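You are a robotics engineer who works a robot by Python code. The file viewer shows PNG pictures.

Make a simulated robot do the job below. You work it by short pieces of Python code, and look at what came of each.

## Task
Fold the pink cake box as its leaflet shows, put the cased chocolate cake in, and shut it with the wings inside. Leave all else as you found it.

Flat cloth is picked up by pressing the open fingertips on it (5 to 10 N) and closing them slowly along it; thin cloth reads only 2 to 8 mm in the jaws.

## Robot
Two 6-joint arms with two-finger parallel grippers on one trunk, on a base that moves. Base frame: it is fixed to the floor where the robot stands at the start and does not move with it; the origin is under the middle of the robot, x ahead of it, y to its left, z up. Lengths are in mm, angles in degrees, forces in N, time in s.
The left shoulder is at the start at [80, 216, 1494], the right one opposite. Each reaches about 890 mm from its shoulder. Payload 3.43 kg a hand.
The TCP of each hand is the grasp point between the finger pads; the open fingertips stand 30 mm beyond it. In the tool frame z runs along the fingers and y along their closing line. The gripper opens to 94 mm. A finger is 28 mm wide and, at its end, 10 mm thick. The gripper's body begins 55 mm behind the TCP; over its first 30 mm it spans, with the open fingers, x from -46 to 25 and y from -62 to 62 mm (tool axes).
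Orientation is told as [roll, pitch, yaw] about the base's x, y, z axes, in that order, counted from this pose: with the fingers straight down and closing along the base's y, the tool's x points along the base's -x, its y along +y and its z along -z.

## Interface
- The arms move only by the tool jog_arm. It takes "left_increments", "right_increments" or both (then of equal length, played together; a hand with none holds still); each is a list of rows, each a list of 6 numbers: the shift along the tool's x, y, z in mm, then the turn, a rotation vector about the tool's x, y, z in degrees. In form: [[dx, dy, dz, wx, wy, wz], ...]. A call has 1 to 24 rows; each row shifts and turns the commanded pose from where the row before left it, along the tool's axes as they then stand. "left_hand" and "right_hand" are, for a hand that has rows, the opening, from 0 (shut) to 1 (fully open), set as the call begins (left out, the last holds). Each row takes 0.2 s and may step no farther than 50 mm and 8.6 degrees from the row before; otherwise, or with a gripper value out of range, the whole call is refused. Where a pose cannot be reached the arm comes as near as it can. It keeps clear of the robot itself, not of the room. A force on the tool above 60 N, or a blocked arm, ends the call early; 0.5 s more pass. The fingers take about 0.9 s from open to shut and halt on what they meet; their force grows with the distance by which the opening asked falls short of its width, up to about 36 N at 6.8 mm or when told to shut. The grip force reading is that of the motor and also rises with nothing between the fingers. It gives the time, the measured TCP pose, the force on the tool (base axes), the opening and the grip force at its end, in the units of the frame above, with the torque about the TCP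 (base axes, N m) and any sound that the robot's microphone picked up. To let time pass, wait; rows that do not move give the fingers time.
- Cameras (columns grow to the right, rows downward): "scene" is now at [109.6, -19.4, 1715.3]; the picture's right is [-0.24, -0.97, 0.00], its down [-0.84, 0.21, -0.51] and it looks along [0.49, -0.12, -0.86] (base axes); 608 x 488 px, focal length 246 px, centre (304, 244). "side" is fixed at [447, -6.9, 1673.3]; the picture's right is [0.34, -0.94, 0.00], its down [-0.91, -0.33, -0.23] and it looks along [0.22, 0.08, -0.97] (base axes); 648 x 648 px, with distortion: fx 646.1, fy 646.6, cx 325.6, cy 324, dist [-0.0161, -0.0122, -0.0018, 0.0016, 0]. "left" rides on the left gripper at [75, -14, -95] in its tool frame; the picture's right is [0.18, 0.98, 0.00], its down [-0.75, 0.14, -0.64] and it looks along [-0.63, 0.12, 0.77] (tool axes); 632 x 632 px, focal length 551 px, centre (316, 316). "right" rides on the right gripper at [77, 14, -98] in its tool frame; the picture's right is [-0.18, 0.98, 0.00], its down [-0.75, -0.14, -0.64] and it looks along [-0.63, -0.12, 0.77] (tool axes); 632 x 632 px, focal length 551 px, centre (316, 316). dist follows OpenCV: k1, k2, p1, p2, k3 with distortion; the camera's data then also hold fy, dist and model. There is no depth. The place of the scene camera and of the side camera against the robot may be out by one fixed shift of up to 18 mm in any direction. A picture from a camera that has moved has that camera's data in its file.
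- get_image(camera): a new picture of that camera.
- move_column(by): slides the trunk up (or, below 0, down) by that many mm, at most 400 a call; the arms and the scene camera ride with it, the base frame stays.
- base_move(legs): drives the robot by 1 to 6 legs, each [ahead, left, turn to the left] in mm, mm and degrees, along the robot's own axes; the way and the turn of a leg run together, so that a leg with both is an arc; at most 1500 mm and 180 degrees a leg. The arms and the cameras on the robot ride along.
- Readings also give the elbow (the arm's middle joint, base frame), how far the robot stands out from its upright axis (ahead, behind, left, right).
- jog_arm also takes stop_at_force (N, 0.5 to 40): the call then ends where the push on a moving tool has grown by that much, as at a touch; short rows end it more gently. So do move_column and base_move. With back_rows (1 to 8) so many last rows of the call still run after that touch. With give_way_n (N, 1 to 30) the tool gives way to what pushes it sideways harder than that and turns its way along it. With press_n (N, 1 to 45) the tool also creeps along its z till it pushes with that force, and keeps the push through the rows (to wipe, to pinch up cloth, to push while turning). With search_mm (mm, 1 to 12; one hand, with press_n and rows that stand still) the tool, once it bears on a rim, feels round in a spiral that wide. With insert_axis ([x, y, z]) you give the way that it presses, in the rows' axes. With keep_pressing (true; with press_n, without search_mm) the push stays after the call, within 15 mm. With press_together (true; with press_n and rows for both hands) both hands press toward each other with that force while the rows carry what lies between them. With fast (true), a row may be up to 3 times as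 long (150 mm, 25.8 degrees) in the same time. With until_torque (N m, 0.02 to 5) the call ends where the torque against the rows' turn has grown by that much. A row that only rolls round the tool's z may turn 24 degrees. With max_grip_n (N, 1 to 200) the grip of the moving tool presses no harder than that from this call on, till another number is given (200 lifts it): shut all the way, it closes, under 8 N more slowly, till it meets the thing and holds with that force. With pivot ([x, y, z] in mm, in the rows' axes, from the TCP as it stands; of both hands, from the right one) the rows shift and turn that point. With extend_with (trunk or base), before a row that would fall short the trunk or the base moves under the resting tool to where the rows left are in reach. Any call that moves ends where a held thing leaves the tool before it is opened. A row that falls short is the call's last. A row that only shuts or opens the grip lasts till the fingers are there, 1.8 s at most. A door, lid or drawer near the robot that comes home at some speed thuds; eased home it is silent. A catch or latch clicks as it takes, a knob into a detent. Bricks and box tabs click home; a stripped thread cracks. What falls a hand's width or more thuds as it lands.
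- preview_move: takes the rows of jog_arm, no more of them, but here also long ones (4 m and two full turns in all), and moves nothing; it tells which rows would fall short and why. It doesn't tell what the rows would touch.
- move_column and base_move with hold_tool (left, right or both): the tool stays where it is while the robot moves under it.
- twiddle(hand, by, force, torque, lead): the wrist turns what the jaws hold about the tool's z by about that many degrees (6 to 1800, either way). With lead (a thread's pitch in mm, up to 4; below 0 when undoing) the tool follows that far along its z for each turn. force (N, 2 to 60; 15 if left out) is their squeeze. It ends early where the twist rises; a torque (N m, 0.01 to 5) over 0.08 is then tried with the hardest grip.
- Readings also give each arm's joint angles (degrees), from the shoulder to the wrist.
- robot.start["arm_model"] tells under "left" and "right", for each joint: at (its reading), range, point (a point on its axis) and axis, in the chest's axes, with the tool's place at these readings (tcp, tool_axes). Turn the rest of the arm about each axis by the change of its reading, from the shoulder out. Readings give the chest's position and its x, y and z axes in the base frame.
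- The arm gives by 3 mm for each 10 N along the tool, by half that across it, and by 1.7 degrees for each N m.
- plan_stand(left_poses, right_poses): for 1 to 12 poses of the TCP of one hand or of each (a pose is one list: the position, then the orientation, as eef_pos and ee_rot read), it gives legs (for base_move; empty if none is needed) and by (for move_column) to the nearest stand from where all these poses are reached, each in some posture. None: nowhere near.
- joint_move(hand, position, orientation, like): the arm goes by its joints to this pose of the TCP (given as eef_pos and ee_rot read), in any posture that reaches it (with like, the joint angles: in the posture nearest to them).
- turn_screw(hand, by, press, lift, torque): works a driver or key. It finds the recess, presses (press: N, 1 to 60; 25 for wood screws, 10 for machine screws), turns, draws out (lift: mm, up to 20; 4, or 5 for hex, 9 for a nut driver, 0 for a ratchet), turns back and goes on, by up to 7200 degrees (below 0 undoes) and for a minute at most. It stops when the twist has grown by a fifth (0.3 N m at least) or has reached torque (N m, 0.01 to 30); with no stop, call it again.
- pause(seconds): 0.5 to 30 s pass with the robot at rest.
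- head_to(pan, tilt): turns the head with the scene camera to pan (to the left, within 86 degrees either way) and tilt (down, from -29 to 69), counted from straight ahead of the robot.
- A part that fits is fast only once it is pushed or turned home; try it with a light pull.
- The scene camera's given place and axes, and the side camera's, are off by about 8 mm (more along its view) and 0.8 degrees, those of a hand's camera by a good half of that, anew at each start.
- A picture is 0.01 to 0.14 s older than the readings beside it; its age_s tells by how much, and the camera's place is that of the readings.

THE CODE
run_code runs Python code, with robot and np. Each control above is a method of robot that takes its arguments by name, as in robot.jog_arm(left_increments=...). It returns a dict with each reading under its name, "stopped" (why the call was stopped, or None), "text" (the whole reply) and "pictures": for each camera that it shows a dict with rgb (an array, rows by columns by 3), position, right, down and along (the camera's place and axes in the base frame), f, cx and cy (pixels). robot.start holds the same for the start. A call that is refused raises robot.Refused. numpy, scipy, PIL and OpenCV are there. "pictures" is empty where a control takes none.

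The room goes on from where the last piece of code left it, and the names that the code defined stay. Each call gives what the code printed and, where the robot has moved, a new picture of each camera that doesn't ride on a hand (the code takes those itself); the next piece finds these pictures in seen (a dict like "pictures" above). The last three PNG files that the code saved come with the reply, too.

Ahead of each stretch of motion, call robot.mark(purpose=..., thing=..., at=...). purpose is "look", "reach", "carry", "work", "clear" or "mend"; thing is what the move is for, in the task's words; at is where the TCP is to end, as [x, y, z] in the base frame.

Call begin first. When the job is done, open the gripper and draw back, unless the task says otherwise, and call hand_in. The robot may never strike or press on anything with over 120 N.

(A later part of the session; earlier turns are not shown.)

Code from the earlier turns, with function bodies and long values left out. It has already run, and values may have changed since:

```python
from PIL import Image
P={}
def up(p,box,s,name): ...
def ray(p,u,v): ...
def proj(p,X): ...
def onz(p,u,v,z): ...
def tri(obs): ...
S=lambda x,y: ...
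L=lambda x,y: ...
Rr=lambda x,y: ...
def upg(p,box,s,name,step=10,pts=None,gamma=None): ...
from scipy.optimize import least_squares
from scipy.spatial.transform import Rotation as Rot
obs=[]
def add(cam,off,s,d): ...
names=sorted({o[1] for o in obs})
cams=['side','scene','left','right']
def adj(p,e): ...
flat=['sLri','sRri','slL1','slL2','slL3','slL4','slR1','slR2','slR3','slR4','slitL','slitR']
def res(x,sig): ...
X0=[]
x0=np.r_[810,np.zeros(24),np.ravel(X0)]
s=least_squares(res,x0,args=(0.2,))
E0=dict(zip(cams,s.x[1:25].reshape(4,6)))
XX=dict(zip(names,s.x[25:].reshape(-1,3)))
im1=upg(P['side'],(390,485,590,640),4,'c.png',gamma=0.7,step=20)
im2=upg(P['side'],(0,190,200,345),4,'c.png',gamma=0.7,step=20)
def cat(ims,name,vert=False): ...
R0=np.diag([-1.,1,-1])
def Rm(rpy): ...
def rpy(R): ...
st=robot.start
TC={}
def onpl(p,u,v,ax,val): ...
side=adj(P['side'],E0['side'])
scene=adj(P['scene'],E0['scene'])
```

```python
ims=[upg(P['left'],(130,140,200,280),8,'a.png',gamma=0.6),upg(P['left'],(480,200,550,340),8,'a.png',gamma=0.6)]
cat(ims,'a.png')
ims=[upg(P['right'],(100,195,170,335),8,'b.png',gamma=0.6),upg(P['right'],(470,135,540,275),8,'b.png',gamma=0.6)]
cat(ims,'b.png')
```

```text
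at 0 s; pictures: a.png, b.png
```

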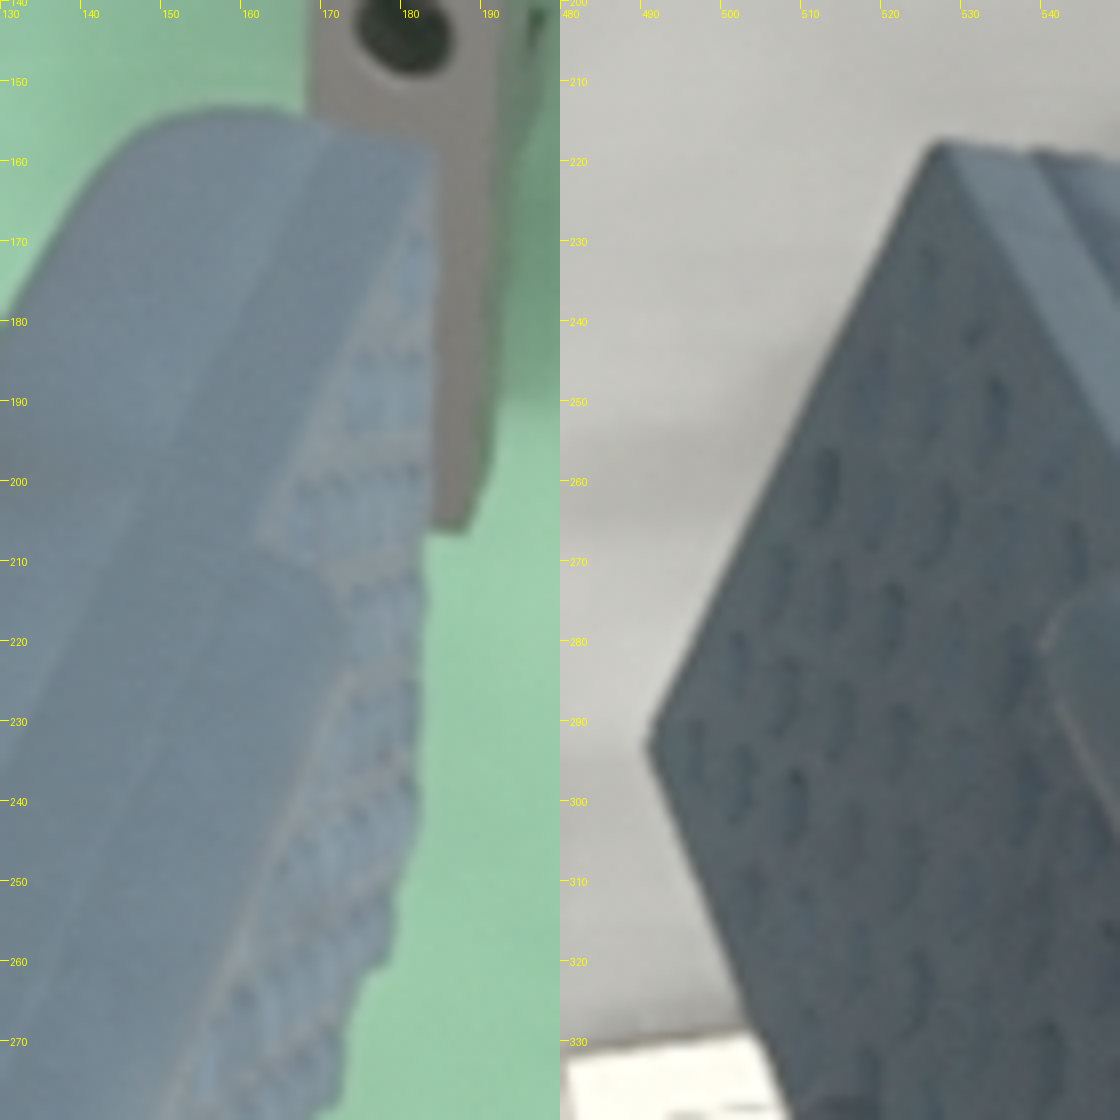

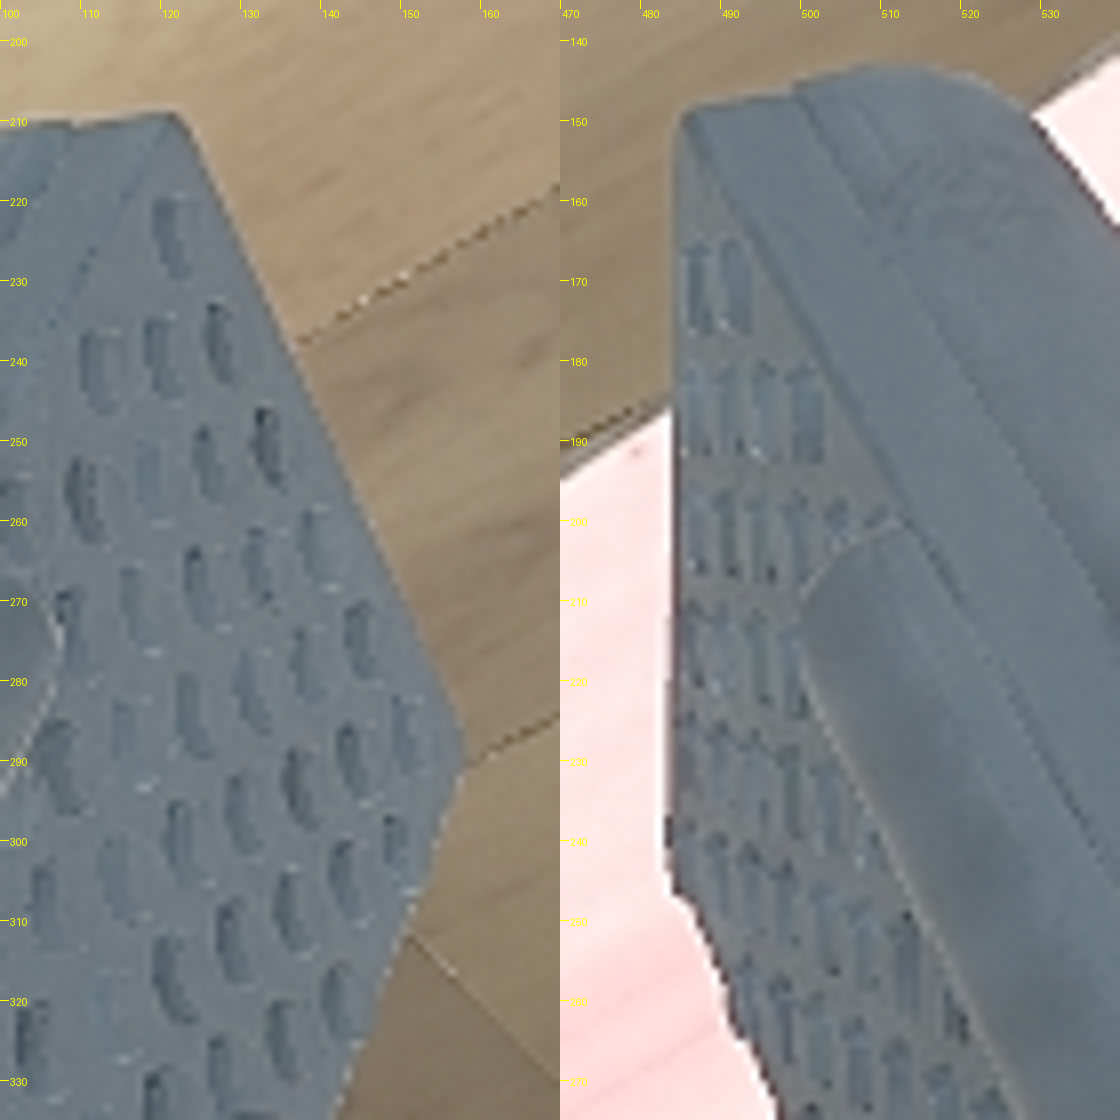

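```python
fing={'left':[((1,-1),184.5,157.5),((-1,-1),182.3,242),((1,1),526.7,216.8),((-1,1),490.2,293)],
      'right':[((1,-1),122.3,208.5),((-1,-1),158.8,288),((1,1),484.7,148),((-1,1),483,242)]}
TC['left']['position']=np.array([75,-14,-95.]); TC['right']['position']=np.array([77,14,-98.])
def tocam(tc,p,R):
    q=dict(tc); q['position']=p+R@tc['position']
    for k in ('right','down','along'): q[k]=R@tc[k]
    return q
pose0={'left':(np.array([540.8,246.2,1054.0]),Rm([0,0,0])),'right':(np.array([432.5,-159.0,982.9]),Rm([0,0,0]))}
def res2(x):
    z0=x[0]; E=x[1:25].reshape(4,6); fg=x[25:28]; X=x[28:].reshape(-1,3)
    C={c:adj(P[c],E[i]) for i,c in enumerate(cams[:2])}
    r=[]
    for i,h in enumerate(cams[2:]):
        tc=adj(TC[h],E[2+i]); C[h]=tocam(tc,*pose0[h])
        for (sx,sy),u,v in fing[h]: r+=list((proj(tc,[sx*fg[0],sy*fg[1],fg[2]])[0]-[u,v])/0.8)
    r+=list((fg-[14,47.3,30])/[.5,.5,.7])
    for t,uv in (([-13,-56,28],(180,312.5)),([13,-56,28],(170.5,336.2))):
        r+=list((proj(C['side'],pose0['left'][0]+pose0['left'][1]@t)[0]-uv)/2)
    for c,k,u,v in obs: r+=list((proj(C[c],X[names.index(k)])[0]-[u,v])/0.4)
    r+=list((E/np.array([[9,9,12,.8,.8,.8]]*2+[[5,5,5,.45,.45,.45]]*2)).ravel())
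    for i,k in enumerate(names):
        if k in('matFL','matFR','blFL'): r.append((X[i,2]-z0+2.5)/1)
        elif k in('h1','h2','disc'): r.append((X[i,2]-z0-10)/20)
        else: r.append((X[i,2]-z0)/0.3)
    return np.array(r)
x1=np.r_[805,np.zeros(24),14,47,30,np.ravel([XX[k] for k in names])]
s=least_squares(res2,x1); cov=np.linalg.inv(s.jac.T@s.jac)
print('cost',s.cost,'z',s.x[0],np.sqrt(cov[0,0]),'fg',s.x[25:28], 'xy sd',np.sqrt(np.diag(cov))[28:31]); print(s.x[1:25].reshape(4,6)); print(s.fun[:23])
E0=dict(zip(cams,s.x[1:25].reshape(4,6))); XX=dict(zip(names,s.x[28:].reshape(-1,3)))
ey=XX['sLri']-XX['sRri']+XX['slitL']-XX['slitR']+XX['lidFL']-XX['lidFR']; ey[2]=0; ey/=np.linalg.norm(ey); ex=np.cross(ey,[0,0,1])
O=(XX['slitL']+XX['slitR'])/2; B=np.array([ex,ey,[0,0,1]]).T
print('O',O,'yaw',np.degrees(np.arctan2(ex[1],ex[0])))
tb=lambda X:(np.asarray(X)-O)@B
for k in names: print(k,tb(XX[k]).round(1),end='; ')
side=adj(P['side'],E0['side']); scene=adj(P['scene'],E0['scene']); lc=tocam(adj(TC['left'],E0['left']),*pose0['left'])
print('\nposts')
for a,b in [((536,270),(1005,35)),((538,299),(1045,80)),((540,330),(1088,128)),((543,360.5),(1130,178))]:
    print(tb(tri([(side,*a),(scene,170+b[0]/8,190+b[1]/8)])[0]))
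print('rack',[tb(onz(side,u,v,O[2]+10)) for u,v in [(492,292),(499,390),(521,390)]])
print('bar1',[tb(onz(side,150+u/6,175+v/6,XX['h1'][2])) for u,v in [(590,680),(652,705),(510,1048),(445,1022)]])
print('bar2',[tb(onz(side,150+u/6,175+v/6,XX['h2'][2])) for u,v in [(366,264),(431,266),(408,612),(342,610)]])
print('choc top',tb(tri([(side,150+145/6,175+194/6),(lc,170+1020/5,260+300/5)])[0]))
print('choc base',[tb(onz(side,150+u/6,175+v/6,O[2])) for u,v in [(168,230),(65,230),(270,230)]])
print('lemon base',[tb(onz(side,150+u/6,175+v/6,O[2])) for u,v in [(697,203)]])
print('leaflet',[tb(onz(side,u,v,O[2])) for u,v in [(133,180),(430,175)]], tb(tri([(side,430,175),(scene,773/3,130+205/3)])[0]))
print('table edge',[tb(onz(side,u,v,O[2]-4)) for u,v in [(123,424),(280,422),(470,418),(640,415)]])
```

```text
cost 25.50392415790158 z 818.6930825819819 2.240602637159139 fg [13.46 47.15 30.17] xy sd [1.76 1.04 2.26]
[[ -0.03   1.49  -6.2   -0.09  -0.21  -0.23]
 [  1.13  -4.76 -16.33  -0.16   0.28  -0.25]
 [  3.77  -9.61 -10.8    0.56  -0.01  -0.04]
 [ -2.01   3.24  -2.11   0.37   0.19  -0.21]]
[ 0.51 -1.07 -0.58  1.87  0.17  0.14 -0.4  -0.74  0.04  0.04 -0.19  0.39 -0.08  0.71  0.3  -1.28 -1.08 -0.31  0.24 -0.18  0.29 -0.36  0.08]
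O [576.26 -32.08 818.63] yaw 30.408921493431997
bLt [133.7  64.3   0.1]; bRt [133.4 -64.8   0.1]; blFL [ -52.2 -139.9   -2. ]; disc [ 64.4 237.9  12.8]; eLc1 [-31.3 102.6   0.1]; eLc2 [-51.4  92.7   0.1]; eLi [-50.9  67.6   0.1]; eRc1 [ -30.4 -102.8    0.2]; eRc2 [-51.3 -92.5   0. ]; eRi [-51.  -67.8   0.1]; fLt [-43.6  65.4   0.1]; fRt [-43.6 -65.9   0.1]; h1 [124.9 155.6  27.2]; h2 [232.8 175.6  21.5]; iLe [-88.1  58.7   0.1]; iRe [-88.  -58.6   0. ]; lidFL [223.4  59.9   0.1]; lidFR [223.9 -60.    0.1]; matFL [ 29.  333.1  -2.5]; matFR [ -49.8 -124.7   -2.9]; sLfo [ -0.  104.3   0.1]; sLri [86.2 65.2  0. ]; sLro [ 85.6 104.2   0.1]; sRfo [  -0.1 -104.4    0.1]; sRri [ 85.8 -64.9   0.1]; sRro [  86.1 -105.     0.1]; slL1 [ 6.3 53.6  0.1]; slL2 [ 1.3 53.6  0.1]; slL3 [ 6.4 16.7  0.1]; slL4 [ 1.6 16.7  0.1]; slR1 [  6.3 -53.7   0. ]; slR2 [  2.  -53.6   0.2]; slR3 [  6.6 -16.8   0.1]; slR4 [  1.3 -16.6   0.1]; slitL [ 0.1 66.2  0.1]; slitR [ -0.1 -66.2  -0.1]; tL1 [-91.   50.9   0. ]; tL2 [-91.   19.1   0.1]; tR1 [-90.8 -50.9  -0. ]; tR2 [-90.7 -19.3   0.1]; topL [-43.9  61.6   0.1]; topR [-43.7 -62.    0. ]; wLrf [207.8  60.3   0.1]; wLrn [139.5  60.9  -0. ]; wLt1 [195.5  92.2   0.1]; wLt2 [174.7  92.    0.1]; wRrf [208.4 -60.1   0.1]; wRrn [139.7 -60.7   0.1]; wRt1 [196.  -92.8   0.1]; wRt2 [175.3 -92.3   0.1]; 
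posts
[  85.06 -189.84  152.42]
[  51.48 -183.71  152.29]
[  16.22 -176.96  152.9 ]
[ -17.2  -171.77  150.71]
rack [array([ 103.06, -180.76,   10.  ]), array([ -27.94, -157.29,   10.  ]), array([ -33.31, -185.55,   10.  ])]
bar1 [array([163.59, 141.05,  27.22]), array([155.39, 128.51,  27.22]), array([ 84.99, 171.14,  27.22]), array([ 93.24, 184.1 ,  27.22])]
bar2 [array([272.72, 176.2 ,  21.52]), array([269.48, 161.65,  21.52]), array([188.57, 178.94,  21.52]), array([191.76, 193.39,  21.52])]
choc top [300.25 224.17  19.61]
choc base [array([299.48, 223.1 ,   0.  ]), array([303.99, 246.97,   0.  ]), array([295.02, 199.48,   0.  ])]
lemon base [array([283.13,  99.63,   0.  ])]
leaflet [array([362.26, 279.86,   0.  ]), array([ 291.16, -139.32,    0.  ])] [ 292.46 -138.72   -1.73]
table edge [array([ 20.74, 334.34,  -4.  ]), array([-14.43, 131.16,  -4.  ]), array([ -55.53, -114.84,   -4.  ]), array([ -93.95, -336.45,   -4.  ])]
at 0 s; pictures: none, as the robot has not moved
```

```python
AM=st['arm_model']
def fk(h,q,chest):
    m=AM[h]; T=np.eye(4); pts=[]
    for i in range(7):
        pt=np.array(m['point'][i]); pts.append(T[:3,:3]@pt+T[:3,3])
        if i==2: continue
        Rj=Rot.from_rotvec(np.radians(q[i]-m['at'][i])*np.array(m['axis'][i])).as_matrix()
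        Tj=np.eye(4); Tj[:3,:3]=Rj; Tj[:3,3]=pt-Rj@pt; T=T@Tj
    p=T[:3,:3]@np.array(m['tcp'])+T[:3,3]; R=T[:3,:3]@np.array(m['tool_axes']).T
    cp,cR=chest
    return cp+cR@p, cR@R, [cp+cR@x for x in pts]
IDX=[0,1,3,4,5,6]
def ik(h,p,R,chest,q0=None):
    q0=np.array(AM[h]['at'] if q0 is None else q0,float)
    def f(x):
        q=np.zeros(7); q[IDX]=x; a,b,_=fk(h,q,chest)
        return np.r_[a-p,200*Rot.from_matrix(b@R.T).as_rotvec()]
    s=least_squares(f,q0[IDX],method='lm',max_nfev=200); q=np.zeros(7); q[IDX]=s.x
    rg=np.array(AM[h]['range'])[IDX]; mar=np.minimum(s.x-rg[:,0],rg[:,1]-s.x).min()
    return q,np.linalg.norm(s.fun),mar
def Rz(a): return Rot.from_euler('z',a,degrees=True).as_matrix()
def ori(yaw,lean=0,ldir=0):
    # box-frame orientation; hand's top leans by 'lean' toward azimuth ldir (0=+u,90=+v)
    ax=np.array([-np.sin(np.radians(ldir)),np.cos(np.radians(ldir)),0])
    return Rot.from_rotvec(np.radians(lean)*ax).as_matrix()@Rz(yaw)@R0
fb=lambda x:O+B@np.asarray(x,float)
def pose(pt,Rb,ref=(0,0,30)):
    R=B@Rb; return fb(pt)-R@np.array(ref,float),R
def boxes(h,w):
    cy=-20 if h=='left' else 16
    return [((-14,14),(w/2,w/2+10),(5,30)),((-14,14),(-w/2-10,-w/2),(5,30)),((-15,15),(w/2,w/2+15),(-55,5)),((-15,15),(-w/2-15,-w/2),(-55,5)),
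            ((-26,26),(-50,50),(-112,-55)),((-46,-25),(-21,21),(-100,-58)),((25,100),(cy-23,cy+23),(-128,-85))]
def bpts(b,n=7):
    g=np.stack(np.meshgrid(*[np.linspace(a,c,max(2,int((c-a)/n)+1)) for a,c in b],indexing='ij'),-1)
    m=np.ones(g.shape[:3],bool); m[1:-1,1:-1,1:-1]=False
    return g[m]
def sdbox(X,b):
    b=np.array(b,float); d=np.abs(X-b.mean(1))-(b[:,1]-b[:,0])/2
    return np.linalg.norm(np.maximum(d,0),axis=1)+np.minimum(d.max(1),0)
def body(h,ps,w,chest,q0=None):
    p,R=ps; q,e,mar=ik(h,p,R,chest,q0); _,_,J=fk(h,q,chest)
    bx=boxes(h,w); pts=np.vstack([bpts(b) for b in bx])@R.T+p
    sph=[(p-R[:,2]*d,r) for d,r in((135,40),(150,40),(175,42),(205,48))]+[(J[5]+(J[4]-J[5])*t,40) for t in np.linspace(0.1,1,10)]+[(J[3],58),((J[3]+J[4])/2,48)]
    return dict(p=p,R=R,bx=bx,X=np.vstack([pts,[c for c,r in sph]]),r=np.r_[np.zeros(len(pts)),[r for c,r in sph]],sph=sph,q=q,e=e,mar=mar,nf=sum(len(bpts(b)) for b in bx[:4]))
def dist(a,b):
    Xl=(a['X']-b['p'])@b['R']
    d=min((sdbox(Xl,x)-a['r']).min() for x in b['bx'])
    return min(d,min((np.linalg.norm(a['X']-c,axis=1)-a['r']-r).min() for c,r in b['sph']))
O0=O.copy(); B0=B.copy()
ENV={'posts':((34,-181,0),-10.2,((-62,62),(-9,9),(0,154))),'rack':((35,-183,0),-10.2,((-68,68),(-15,15),(0,14))),
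     'bar1':((124,156,0),-31.3,((-42,42),(-12,8),(0,28))),'bar2':((231,177.5,0),-12,((-42,42),(-12,8),(0,26))),
     'lemon':((283,100,0),0,((-25,25),(-25,25),(0,34))),'awn':((175,-350,0),-10,((-60,60),(-100,100),(0,50)))}
def envd(a):
    Xb=(a['X']-O0)@B0; out={}
    for k,(c,y,b) in ENV.items(): out[k]=(sdbox((Xb-c)@Rz(y),b)-a['r']).min()
    k=min(out,key=out.get); return k,round(out[k])
def chest_at(u,v,hd,z): 
    c=fb([u,v,0]); c[2]=z; return c,Rz(hd)
def check(name,L_,wl,R_,wr,chest):
    a=body('left',L_,wl,chest); b=body('right',R_,wr,chest)
    low=lambda a:round((a['X'][a['nf']:,2]-a['r'][a['nf']:]).min()-O[2])
    print(f"{name}: gap {dist(a,b):.0f} | L {envd(a)} low {low(a)} q {a['q'][IDX].round()} e{a['e']:.0f} m{a['mar']:.0f} | R {envd(b)} low {low(b)} q {b['q'][IDX].round()} e{b['e']:.0f} m{b['mar']:.0f}")
ch=chest_at(-425,20,30.4,1375)
for yaw,lean,pt in [(30,30,(40,-40,0)),(45,25,(45,-45,0)),(60,20,(45,-48,0)),(40,30,(30,-45,0))]:
    Rh=pose(pt,ori(yaw,lean,180+yaw),(14,0,30))
    check('A0',pose((55,106,-2),ori(0,3,90),(0,32,30)),64,Rh,24,ch)
    check('A1',pose((55,45,28),ori(0,22,90),(0,32,30)),64,Rh,24,ch)
for yaw,lean,pt in [(-90,30,(65,30,0)),(-115,30,(68,32,0)),(-130,35,(68,30,0))]:
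    Lh=pose(pt,ori(yaw,lean,180+yaw),(14,0,30))
    print(yaw)
    check('B0',Lh,14,pose((50,-106,-2),ori(0,3,-90),(0,-32,30)),64,ch)
    check('B1',Lh,14,pose((50,-45,28),ori(0,22,-90),(0,-32,30)),64,ch)
    check('earL',Lh,14,pose((-40,80,10),ori(20,25,200)),0,ch)
    check('front0',Lh,14,pose((-85,0,-15),ori(90,35,180),(0,-28,30)),36,ch)
    check('front1',Lh,14,pose((10,-10,10),ori(90,0,180)),36,ch)
print(tb(tri([(side,451,0.5),(side,451,0.5),(scene,110+1065/8,120+350/8)])[0]))
```

```text
A0: gap 36 | L ('bar1', 45) low 82 q [ -20.   11.   90.    3. -100.   21.] e0 m15 | R ('posts', 40) low 57 q [-19.  -7. 107.   6. -70. -11.] e0 m40
A1: gap 7 | L ('bar1', 92) low 100 q [-18.  11.  95.  21. -98.  23.] e0 m17 | R ('posts', 40) low 57 q [-19.  -7. 107.   6. -70. -11.] e0 m40
A0: gap 43 | L ('bar1', 45) low 82 q [ -20.   11.   90.    3. -100.   21.] e0 m15 | R ('posts', 25) low 68 q [-15.  -2. 104.  12. -80. -30.] e0 m35
A1: gap 6 | L ('bar1', 92) low 100 q [-18.  11.  95.  21. -98.  23.] e0 m17 | R ('posts', 25) low 68 q [-15.  -2. 104.  12. -80. -30.] e0 m35
A0: gap 44 | L ('bar1', 45) low 82 q [ -20.   11.   90.    3. -100.   21.] e0 m15 | R ('posts', -5) low 76 q [-14.   2. 100.  14. -88. -45.] e0 m27
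A1: gap 5 | L ('bar1', 92) low 100 q [-18.  11.  95.  21. -98.  23.] e0 m17 | R ('posts', -5) low 76 q [-14.   2. 100.  14. -88. -45.] e0 m27
A0: gap 43 | L ('bar1', 45) low 82 q [ -20.   11.   90.    3. -100.   21.] e0 m15 | R ('posts', 25) low 57 q [-16.  -8. 108.  12. -73. -25.] e0 m39
A1: gap 18 | L ('bar1', 92) low 100 q [-18.  11.  95.  21. -98.  23.] e0 m17 | R ('posts', 25) low 57 q [-16.  -8. 108.  12. -73. -25.] e0 m39
-90
B0: gap 37 | L ('bar1', 32) low 57 q [-14.  11.  87.  29. -90. -75.] e0 m25 | R ('posts', 38) low 82 q [ -15.    9.   93.    3. -101.   16.] e0 m14
B1: gap 5 | L ('bar1', 32) low 57 q [-14.  11.  87.  29. -90. -75.] e0 m25 | R ('posts', 45) low 100 q [ -13.    9.   98.   22. -100.   18.] e0 m15
earL: gap 31 | L ('bar1', 32) low 57 q [-14.  11.  87.  29. -90. -75.] e0 m25 | R ('bar1', 135) low 72 q [-49.  -5. 107. -12. -80.  29.] e0 m35
front0: gap 110 | L ('bar1', 32) low 57 q [-14.  11.  87.  29. -90. -75.] e0 m25 | R ('rack', 153) low 10 q [-62. -21. 110. -32. -74. -23.] e0 m37
front1: gap 5 | L ('bar1', 32) low 57 q [-14.  11.  87.  29. -90. -75.] e0 m25 | R ('posts', 51) low 95 q [ -28.    8.   97.    0. -104.  -62.] e0 m11
-115
B0: gap 35 | L ('bar1', 29) low 57 q [-13.  19.  75.  30. -99. -98.] e0 m16 | R ('posts', 38) low 82 q [ -15.    9.   93.    3. -101.   16.] e0 m14
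B1: gap 9 | L ('bar1', 29) low 57 q [-13.  19.  75.  30. -99. -98.] e0 m16 | R ('posts', 45) low 100 q [ -13.    9.   98.   22. -100.   18.] e0 m15
earL: gap 36 | L ('bar1', 29) low 57 q [-13.  19.  75.  30. -99. -98.] e0 m16 | R ('bar1', 135) low 72 q [-49.  -5. 107. -12. -80.  29.] e0 m35
front0: gap 109 | L ('bar1', 29) low 57 q [-13.  19.  75.  30. -99. -98.] e0 m16 | R ('rack', 153) low 10 q [-62. -21. 110. -32. -74. -23.] e0 m37
front1: gap 10 | L ('bar1', 29) low 57 q [-13.  19.  75.  30. -99. -98.] e0 m16 | R ('posts', 51) low 95 q [ -28.    8.   97.    0. -104.  -62.] e0 m11
-130
B0: gap 32 | L ('bar1', 17) low 45 q [ -13.   25.   63.   32. -104. -114.] e0 m11 | R ('posts', 38) low 82 q [ -15.    9.   93.    3. -101.   16.] e0 m14
B1: gap 11 | L ('bar1', 17) low 45 q [ -13.   25.   63.   32. -104. -114.] e0 m11 | R ('posts', 45) low 100 q [ -13.    9.   98.   22. -100.   18.] e0 m15
earL: gap 43 | L ('bar1', 17) low 45 q [ -13.   25.   63.   32. -104. -114.] e0 m11 | R ('bar1', 135) low 72 q [-49.  -5. 107. -12. -80.  29.] e0 m35
front0: gap 120 | L ('bar1', 17) low 45 q [ -13.   25.   63.   32. -104. -114.] e0 m11 | R ('rack', 153) low 10 q [-62. -21. 110. -32. -74. -23.] e0 m37
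front1: gap 16 | L ('bar1', 17) low 45 q [ -13.   25.   63.   32. -104. -114.] e0 m11 | R ('posts', 51) low 95 q [ -28.    8.   97.    0. -104.  -62.] e0 m11
[ 689.06 -300.53 -153.03]
at 0 s; pictures: none, as the robot has not moved
```

```python
from scipy.spatial.transform import Slerp
H=('left','right')
cmd={h:(pose0[h][0].copy(),pose0[h][1].copy()) for h in H}
last=st; LOG=[]
def rows_to(h,poses):
    p,R=cmd[h]; out=[]
    for q,S_ in poses:
        out.append([float(x) for x in np.r_[R.T@(q-p),np.degrees(Rot.from_matrix(R.T@S_).as_rotvec())]]); p,R=q,S_
    return out
def seglen(a,b,v,w): return max(np.linalg.norm(a[0]-b[0])/v,np.degrees(Rot.from_matrix(a[1].T@b[1]).magnitude())/w,1e-6)
def lerp(a,b,t): return a[0]+(b[0]-a[0])*t, a[1]@Rot.from_rotvec(t*Rot.from_matrix(a[1].T@b[1]).as_rotvec()).as_matrix()
def nrows(h,wps,v=32,w=6.5):
    W=[cmd[h]]+list(wps); return int(np.ceil(sum(seglen(a,b,v,w) for a,b in zip(W,W[1:]))))+1
def path(h,wps,n=None,v=32,w=6.5,start=None):
    W=[start or cmd[h]]+list(wps); c=np.r_[0,np.cumsum([seglen(a,b,v,w) for a,b in zip(W,W[1:])])]
    n=n or int(np.ceil(c[-1]))+1
    d=np.ones(n); 
    if n>2: d[0]=d[-1]=0.5
    out=[]
    for s_ in np.cumsum(d)/d.sum()*c[-1]:
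        i=min(np.searchsorted(c,s_,side='right')-1,len(W)-2); out.append(lerp(W[i],W[i+1],min(1,(s_-c[i])/(c[i+1]-c[i]))))
    return out
def meas(h,r=None):
    r=r or last; return np.array(r[h+'_eef_pos'],float),Rm(r[h+'_ee_rot'])
def chest_now(r=None):
    r=r or last; return np.array(r['chest position'],float),np.array(r['chest axes'],float).T
def rep(r,hs=H):
    for h in hs:
        p,R=meas(h,r)
        print(h,'tip',tb(p+30*R[:,2]).round(1),'meas-cmd',((p-cmd[h][0])@B).round(1),(np.degrees(Rot.from_matrix(R@cmd[h][1].T).as_rotvec())@B).round(1),'F',(np.array(r[h+'_force'])@B).round(1),'T',(np.array(r[h+'_torque'])@B).round(2),'w',r[h+'_opening'],'g',r[h+'_grip_force'])
    extra=[l for l in r['text'].split('\n') if l.split(':')[0] not in st]
    print('  t',r['clock'],'stopped',r['stopped'],extra)
def jog(left=None,right=None,wl=None,wr=None,quiet=False,**kw):
    global last
    n=max(len(left or []),len(right or [])); a={}; T={}
    for h,ps,w in (('left',left,wl),('right',right,wr)):
        if ps:
            ps=list(ps)+[ps[-1]]*(n-len(ps)); T[h]=ps; a[h+'_increments']=rows_to(h,ps)
            if w is not None: a[h+'_hand']=min(1,w/94.)
    r=robot.jog_arm(**a,**kw); last=r
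    for h in T:
        cmd[h]=T[h][-1]
    LOG.append((dict(cmd),r))
    if not quiet: rep(r)
    return r
def preview(left=None,right=None):
    n=max(len(left or []),len(right or [])); a={}
    for h,ps in (('left',left),('right',right)):
        if ps: a[h+'_increments']=rows_to(h,list(ps)+[ps[-1]]*(n-len(ps)))
    r=robot.preview_move(**a); print('PREVIEW',[l for l in r['text'].split('\n') if l.split(':')[0] not in st]); return r
def both(L_,R_,v=32,w=6.5):
    n=max(nrows('left',L_,v,w),nrows('right',R_,v,w)); return path('left',L_,n,v,w),path('right',R_,n,v,w)
SH={}
def snap(tag,cs=('left','right','side','scene')):
    d={}
    for c in cs:
        r=robot.get_image(camera=c); d[c]=r['pictures'][c]
    d['r']=last; d['cmd']=dict(cmd); SH[tag]=d; return d
ch=chest_at(-425,20,30.4,1385)
Lr=pose((55,112,70),ori(0,2.3,90),(0,40,30)); Rr_=pose((32,-42,70),ori(38,30,218),(14,0,30))
check('ready',Lr,80,Rr_,0,ch)
c0=chest_now(st)
def carry(ps,cfrom,cto): return cto[0]+cto[1]@cfrom[1].T@(ps[0]-cfrom[0]), cto[1]@cfrom[1].T@ps[1]
Lt,Rt=carry(Lr,ch,c0),carry(Rr_,ch,c0); print(Lt[0],Rt[0],ch[0])
pl,pr=both([Lt],[Rt]); print(len(pl)); pv=preview(pl,pr)
```

```text
ready: gap 40 | L ('bar1', 62) low 155 q [ -21.   13.   98.    2. -111.   22.] e0 m4 | R ('posts', 44) low 127 q [-17.  -6. 117.  11. -83. -20.] e0 m30
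[ 480.4    54.81 1028.92] [ 455.15  -62.2  1030.32] [ 199.6  -229.96 1385.  ]
9
PREVIEW ['every row is in reach']
at 0 s; pictures: scene, side
```

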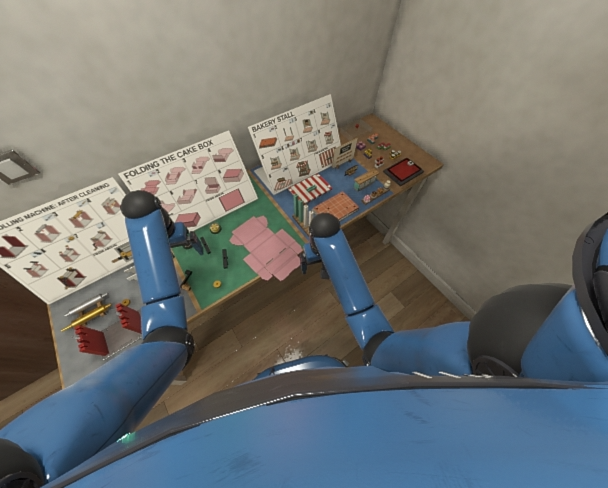

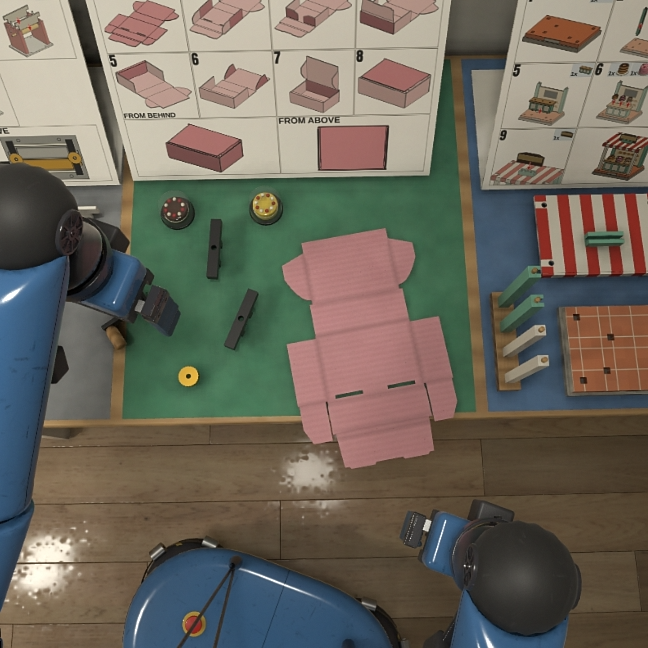

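```python
ch=chest_at(-425,20,30.4,1400)
Lt,Rt=carry(Lr,ch,c0),carry(Rr_,ch,c0)
pl,pr=both([Lt],[Rt])
def mark(purpose,thing,ps): robot.mark(purpose=purpose,thing=thing,at=[round(float(x),1) for x in (ps[0] if isinstance(ps,tuple) else ps)])
mark('reach','pink cake box',Lt)
r=jog(pl,pr,wl=80,wr=0)
print(r['text']); print(r['pictures'].keys())
for h in H: print(h,fk(h,r[h+'_joint angles'],chest_now())[0],cmd[h][0])
d=snap('a1')
cat([Image.fromarray(d[c]['rgb']) for c in H],'a.png')
```

```text
left tip [-39.1 122.4 163.8] meas-cmd [ 0.2 -0.  -1.5] [0.  0.1 0.2] F [ 0.4 -0.1  0.3] T [-0.01 -0.02 -0.01] w 80.0 g 0.1
right tip [-105.    37.6  169.8] meas-cmd [-0.2  0.3 -0.9] [-0.  -0.  -0.4] F [ 0.1 -0.1 -0.2] T [0.01 0.03 0.02] w 0.0 g 28.2
  t 2.2 stopped None ["left joints allow a turn about the tool's z of: [190.0, -150.0]", "right joints allow a turn about the tool's z of: [190.0, -150.0]"]
clock: 2.2
left_eef_pos: [480.6, 54.9, 1012.4]
left_ee_rot: [-2.3, 0.1, 0.2]
left_force: [0.4, 0.1, 0.3]
left_torque: [0.0, -0.02, -0.01]
left_opening: 80.0
left_grip_force: 0.1
left_joint angles: [-20.9, 12.6, 0.0, 96.6, 2.3, -108.3, 21.8]
left_elbow: [191.1, 171.5, 1150.1]
right_eef_pos: [454.8, -62.0, 1014.4]
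right_ee_rot: [0.0, -30.0, 37.6]
right_force: [0.1, 0.0, -0.2]
right_torque: [-0.01, 0.03, 0.02]
right_opening: 0.0
right_grip_force: 28.2
right_joint angles: [-17.1, -6.7, 0.0, 114.9, 10.3, -80.0, -19.8]
right_elbow: [73.4, -216.0, 1132.2]
left joints allow a turn about the tool's z of: [190.0, -150.0]
right joints allow a turn about the tool's z of: [190.0, -150.0]
trunk travel left (down, up): [-825.0, 15.0]
robot x, y, heading: [0.1, 0.7, -0.2]
stands out: [529.0, 332.0, 306.0, 305.0]
chest position: [0.3, 1.3, 1493.8]
chest axes: [[1.0, 0.0, 0.0], [0.0, 1.0, 0.0001], [0.0, -0.0001, 1.0]]
head pan, tilt: [-13.8, 59.5]
dict_keys([])
left [ 479.49   56.13 1013.19] [ 480.4    54.81 1013.92]
right [ 455.2   -61.17 1016.26] [ 455.15  -62.2  1015.32]
at 2 s; pictures: scene, side, a.png
```

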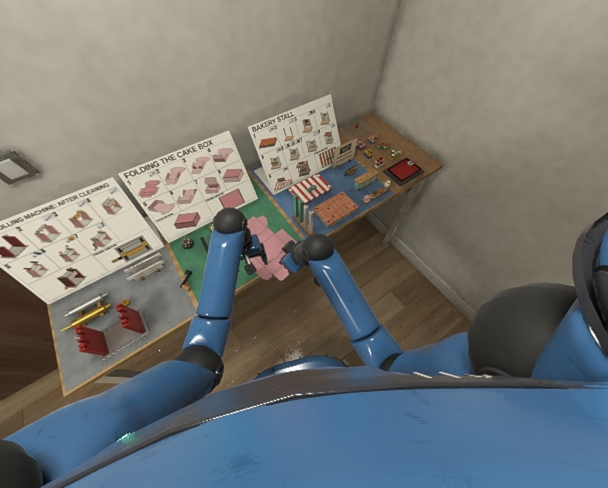

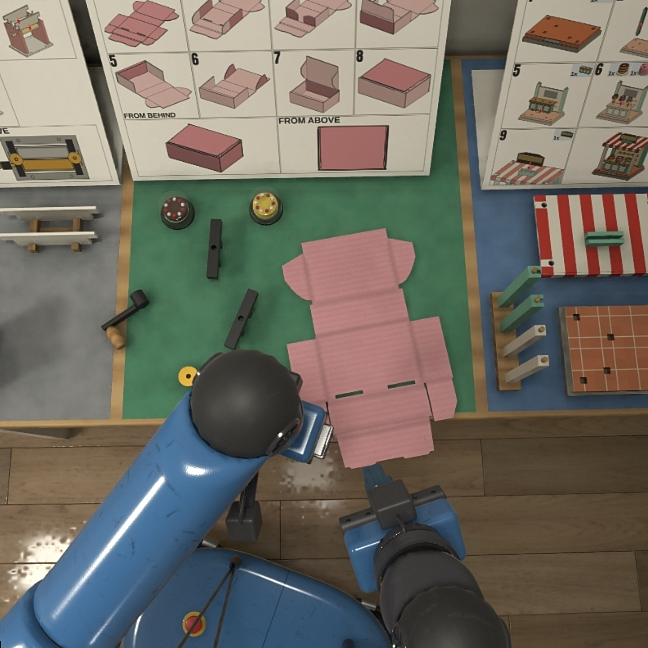

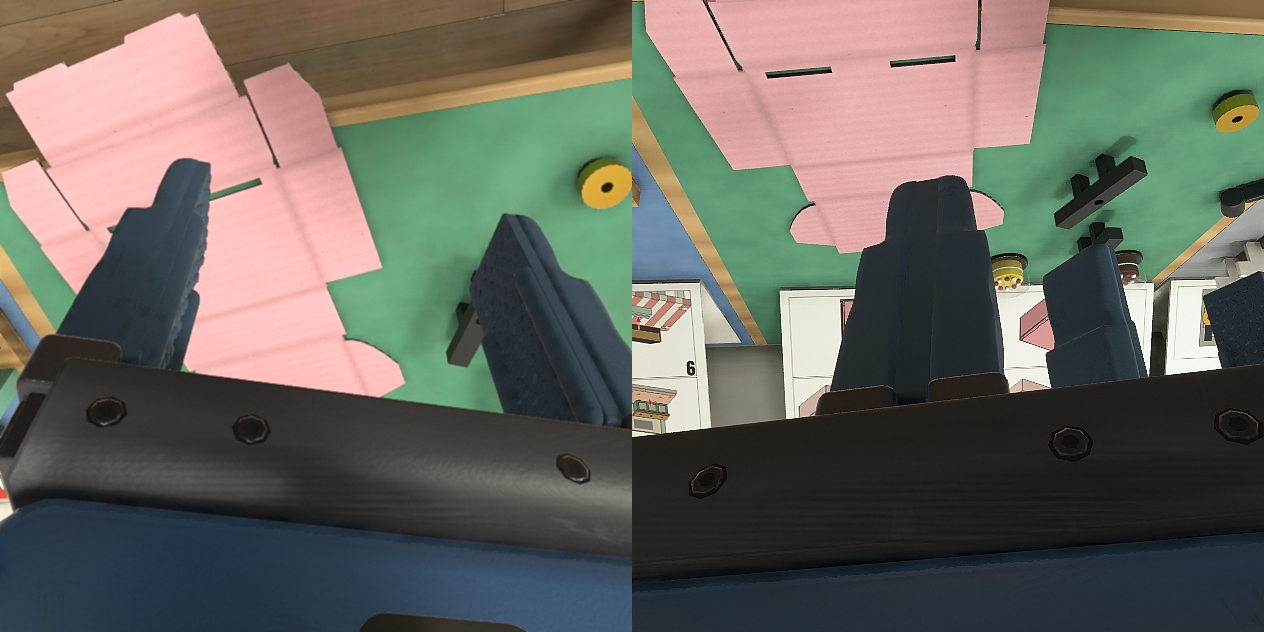

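```python
th=np.radians(30.4); V=np.array([[np.sin(th)/th,-(1-np.cos(th))/th],[(1-np.cos(th))/th,np.sin(th)/th]])
al=np.linalg.solve(V,ch[0][:2]-[0.3,1.0]); print(al)
mark('reach','pink cake box',Lr[0]+[0,0,94])
r=last=robot.base_move(legs=[[float(al[0]),float(al[1]),30.4]])
print(r['text'])
c1=chest_now()
for h in H: cmd[h]=carry(cmd[h],c0,c1)
rep(r)
d=snap('a2')
cat([Image.fromarray(d[c]['rgb']) for c in H],'a.png')
```

```text
[ 133.33 -278.38]
clock: 4.9
left_eef_pos: [586.4, 59.4, 1012.2]
left_ee_rot: [-2.3, 0.0, 30.5]
left_force: [-0.7, 0.2, 0.7]
left_torque: [-0.01, -0.01, 0.02]
left_opening: 80.0
left_grip_force: 0.1
left_joint angles: [-20.8, 12.7, 0.0, 96.5, 2.4, -108.3, 21.7]
left_elbow: [271.3, 12.7, 1146.3]
right_eef_pos: [623.1, -54.6, 1015.2]
right_ee_rot: [0.0, -30.0, 68.5]
right_force: [0.4, 0.7, 0.2]
right_torque: [0.02, 0.0, 0.0]
right_opening: 0.0
right_grip_force: 28.2
right_joint angles: [-17.0, -6.7, 0.0, 114.9, 10.4, -80.1, -20.3]
right_elbow: [374.8, -379.9, 1129.9]
trunk travel left (down, up): [-825.0, 15.0]
robot x, y, heading: [197.8, -235.3, 30.7]
stands out: [530.0, 405.0, 344.0, 340.0]
chest position: [200.5, -231.6, 1493.9]
chest axes: [[0.8627, 0.5057, -0.0007], [-0.5057, 0.8627, 0.0008], [0.001, -0.0003, 1.0]]
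head pan, tilt: [-13.8, 59.5]
left tip [ 55.1  72.6 163.6] meas-cmd [ 0.4  2.2 -1.6] [-0.  -0.   0.1] F [-0.5  0.5  0.7] T [-0.01 -0.    0.02] w 80.0 g 0.1
right tip [ 40.8 -33.9 170.6] meas-cmd [-0.3  2.3  0.1] [-0.  -0.   0.1] F [0.7 0.4 0.2] T [ 0.02 -0.01  0.  ] w 0.0 g 28.2
  t 4.9 stopped None []
at 5 s; pictures: scene, side, a.png
```

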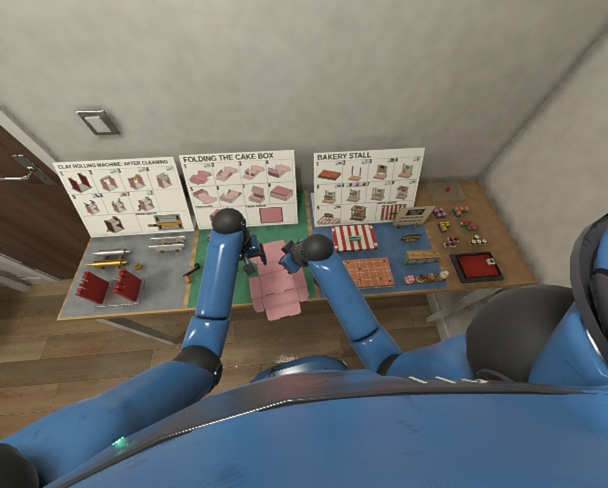

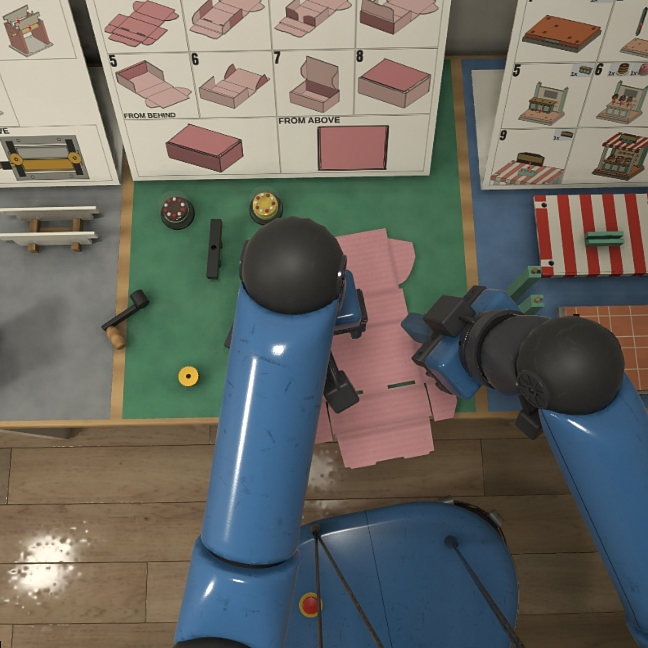

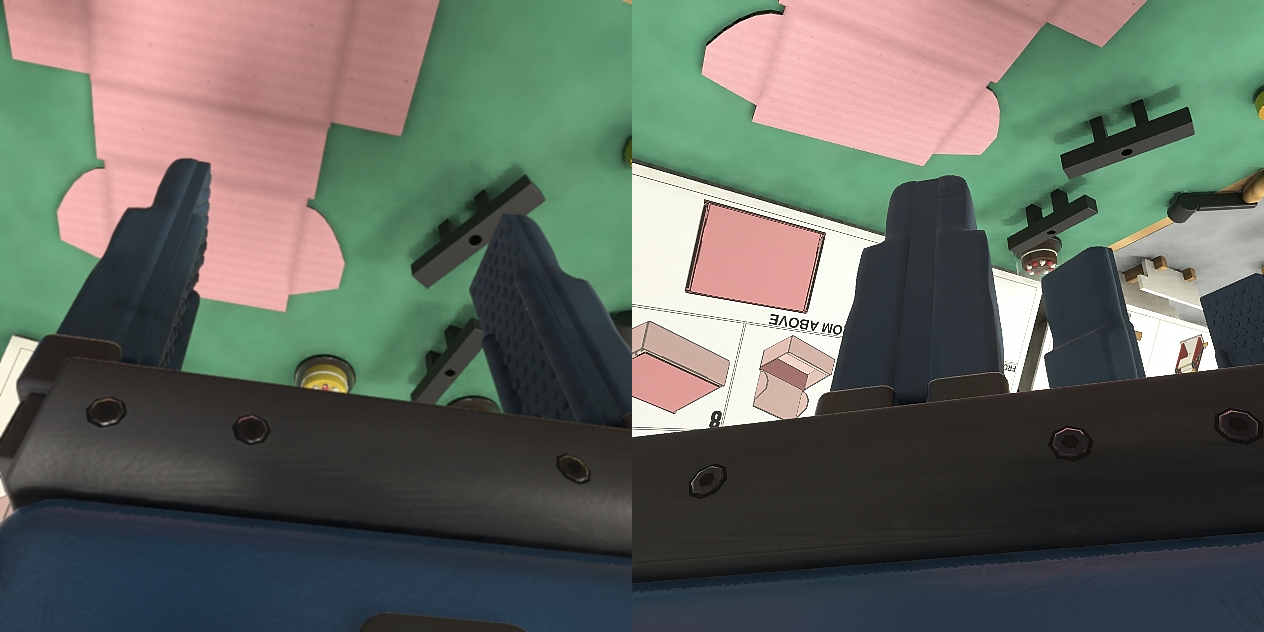

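```python
mark('reach','pink cake box',Lr[0])
r=last=robot.move_column(by=-94)
print(r['text'])
c2=chest_now()
for h in H: cmd[h]=(cmd[h][0]+[0,0,-94],cmd[h][1])
rep(r)
d=snap('a3')
cat([Image.fromarray(d[c]['rgb']) for c in H],'a.png')
for t in ('a1','a2','a3'):
    for h in H:
        c=SH[t][h]; p,R=meas(h,SH[t]['r']); print(t,h,R.T@(c['position']-p),(R.T@c['along']).round(4).tolist())
```

```text
clock: 6.6
left_eef_pos: [586.3, 59.1, 919.3]
left_ee_rot: [-2.3, 0.0, 30.5]
left_force: [-0.2, 0.2, -0.1]
left_torque: [0.0, -0.02, 0.03]
left_opening: 80.0
left_grip_force: 0.1
left_joint angles: [-20.8, 12.7, 0.0, 96.5, 2.4, -108.3, 21.7]
left_elbow: [273.1, 15.9, 1053.0]
right_eef_pos: [623.2, -53.9, 922.0]
right_ee_rot: [-0.1, -30.0, 68.6]
right_force: [-0.2, 0.1, -0.4]
right_torque: [0.01, 0.0, 0.04]
right_opening: 0.0
right_grip_force: 28.0
right_joint angles: [-17.1, -6.6, 0.0, 114.9, 10.4, -80.1, -20.3]
right_elbow: [373.6, -380.8, 1037.6]
trunk travel left (down, up): [-731.0, 109.0]
robot x, y, heading: [197.6, -235.2, 30.7]
stands out: [530.0, 405.0, 344.0, 340.0]
chest position: [199.0, -230.8, 1400.2]
chest axes: [[0.8626, 0.5058, -0.0001], [-0.5058, 0.8626, 0.0], [0.0001, 0.0001, 1.0]]
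head pan, tilt: [-13.8, 59.5]
left tip [54.8 72.4 70.7] meas-cmd [ 0.2  2.  -0.5] [-0.  -0.   0.1] F [-0.1  0.3 -0.1] T [-0.01 -0.02  0.03] w 80.0 g 0.1
right tip [ 41.3 -33.3  77.4] meas-cmd [0.1 2.9 0.9] [-0.1 -0.1  0.2] F [-0.1  0.2 -0.4] T [ 0.01 -0.01  0.04] w 0.0 g 28.0
  t 6.6 stopped None []
a1 left [ 75.41 -15.08 -95.34] [-0.6328, 0.1175, 0.7653]
a1 right [ 75.03  15.06 -98.28] [-0.6311, -0.1168, 0.7669]
a2 left [ 75.2  -14.65 -94.89] [-0.6296, 0.1183, 0.768]
a2 right [ 76.42  12.98 -98.62] [-0.6301, -0.1178, 0.7676]
a3 left [ 74.61 -15.86 -96.04] [-0.6315, 0.1155, 0.7668]
a3 right [ 76.06  14.02 -97.86] [-0.6306, -0.1197, 0.7669]
at 7 s; pictures: scene, side, a.png
```

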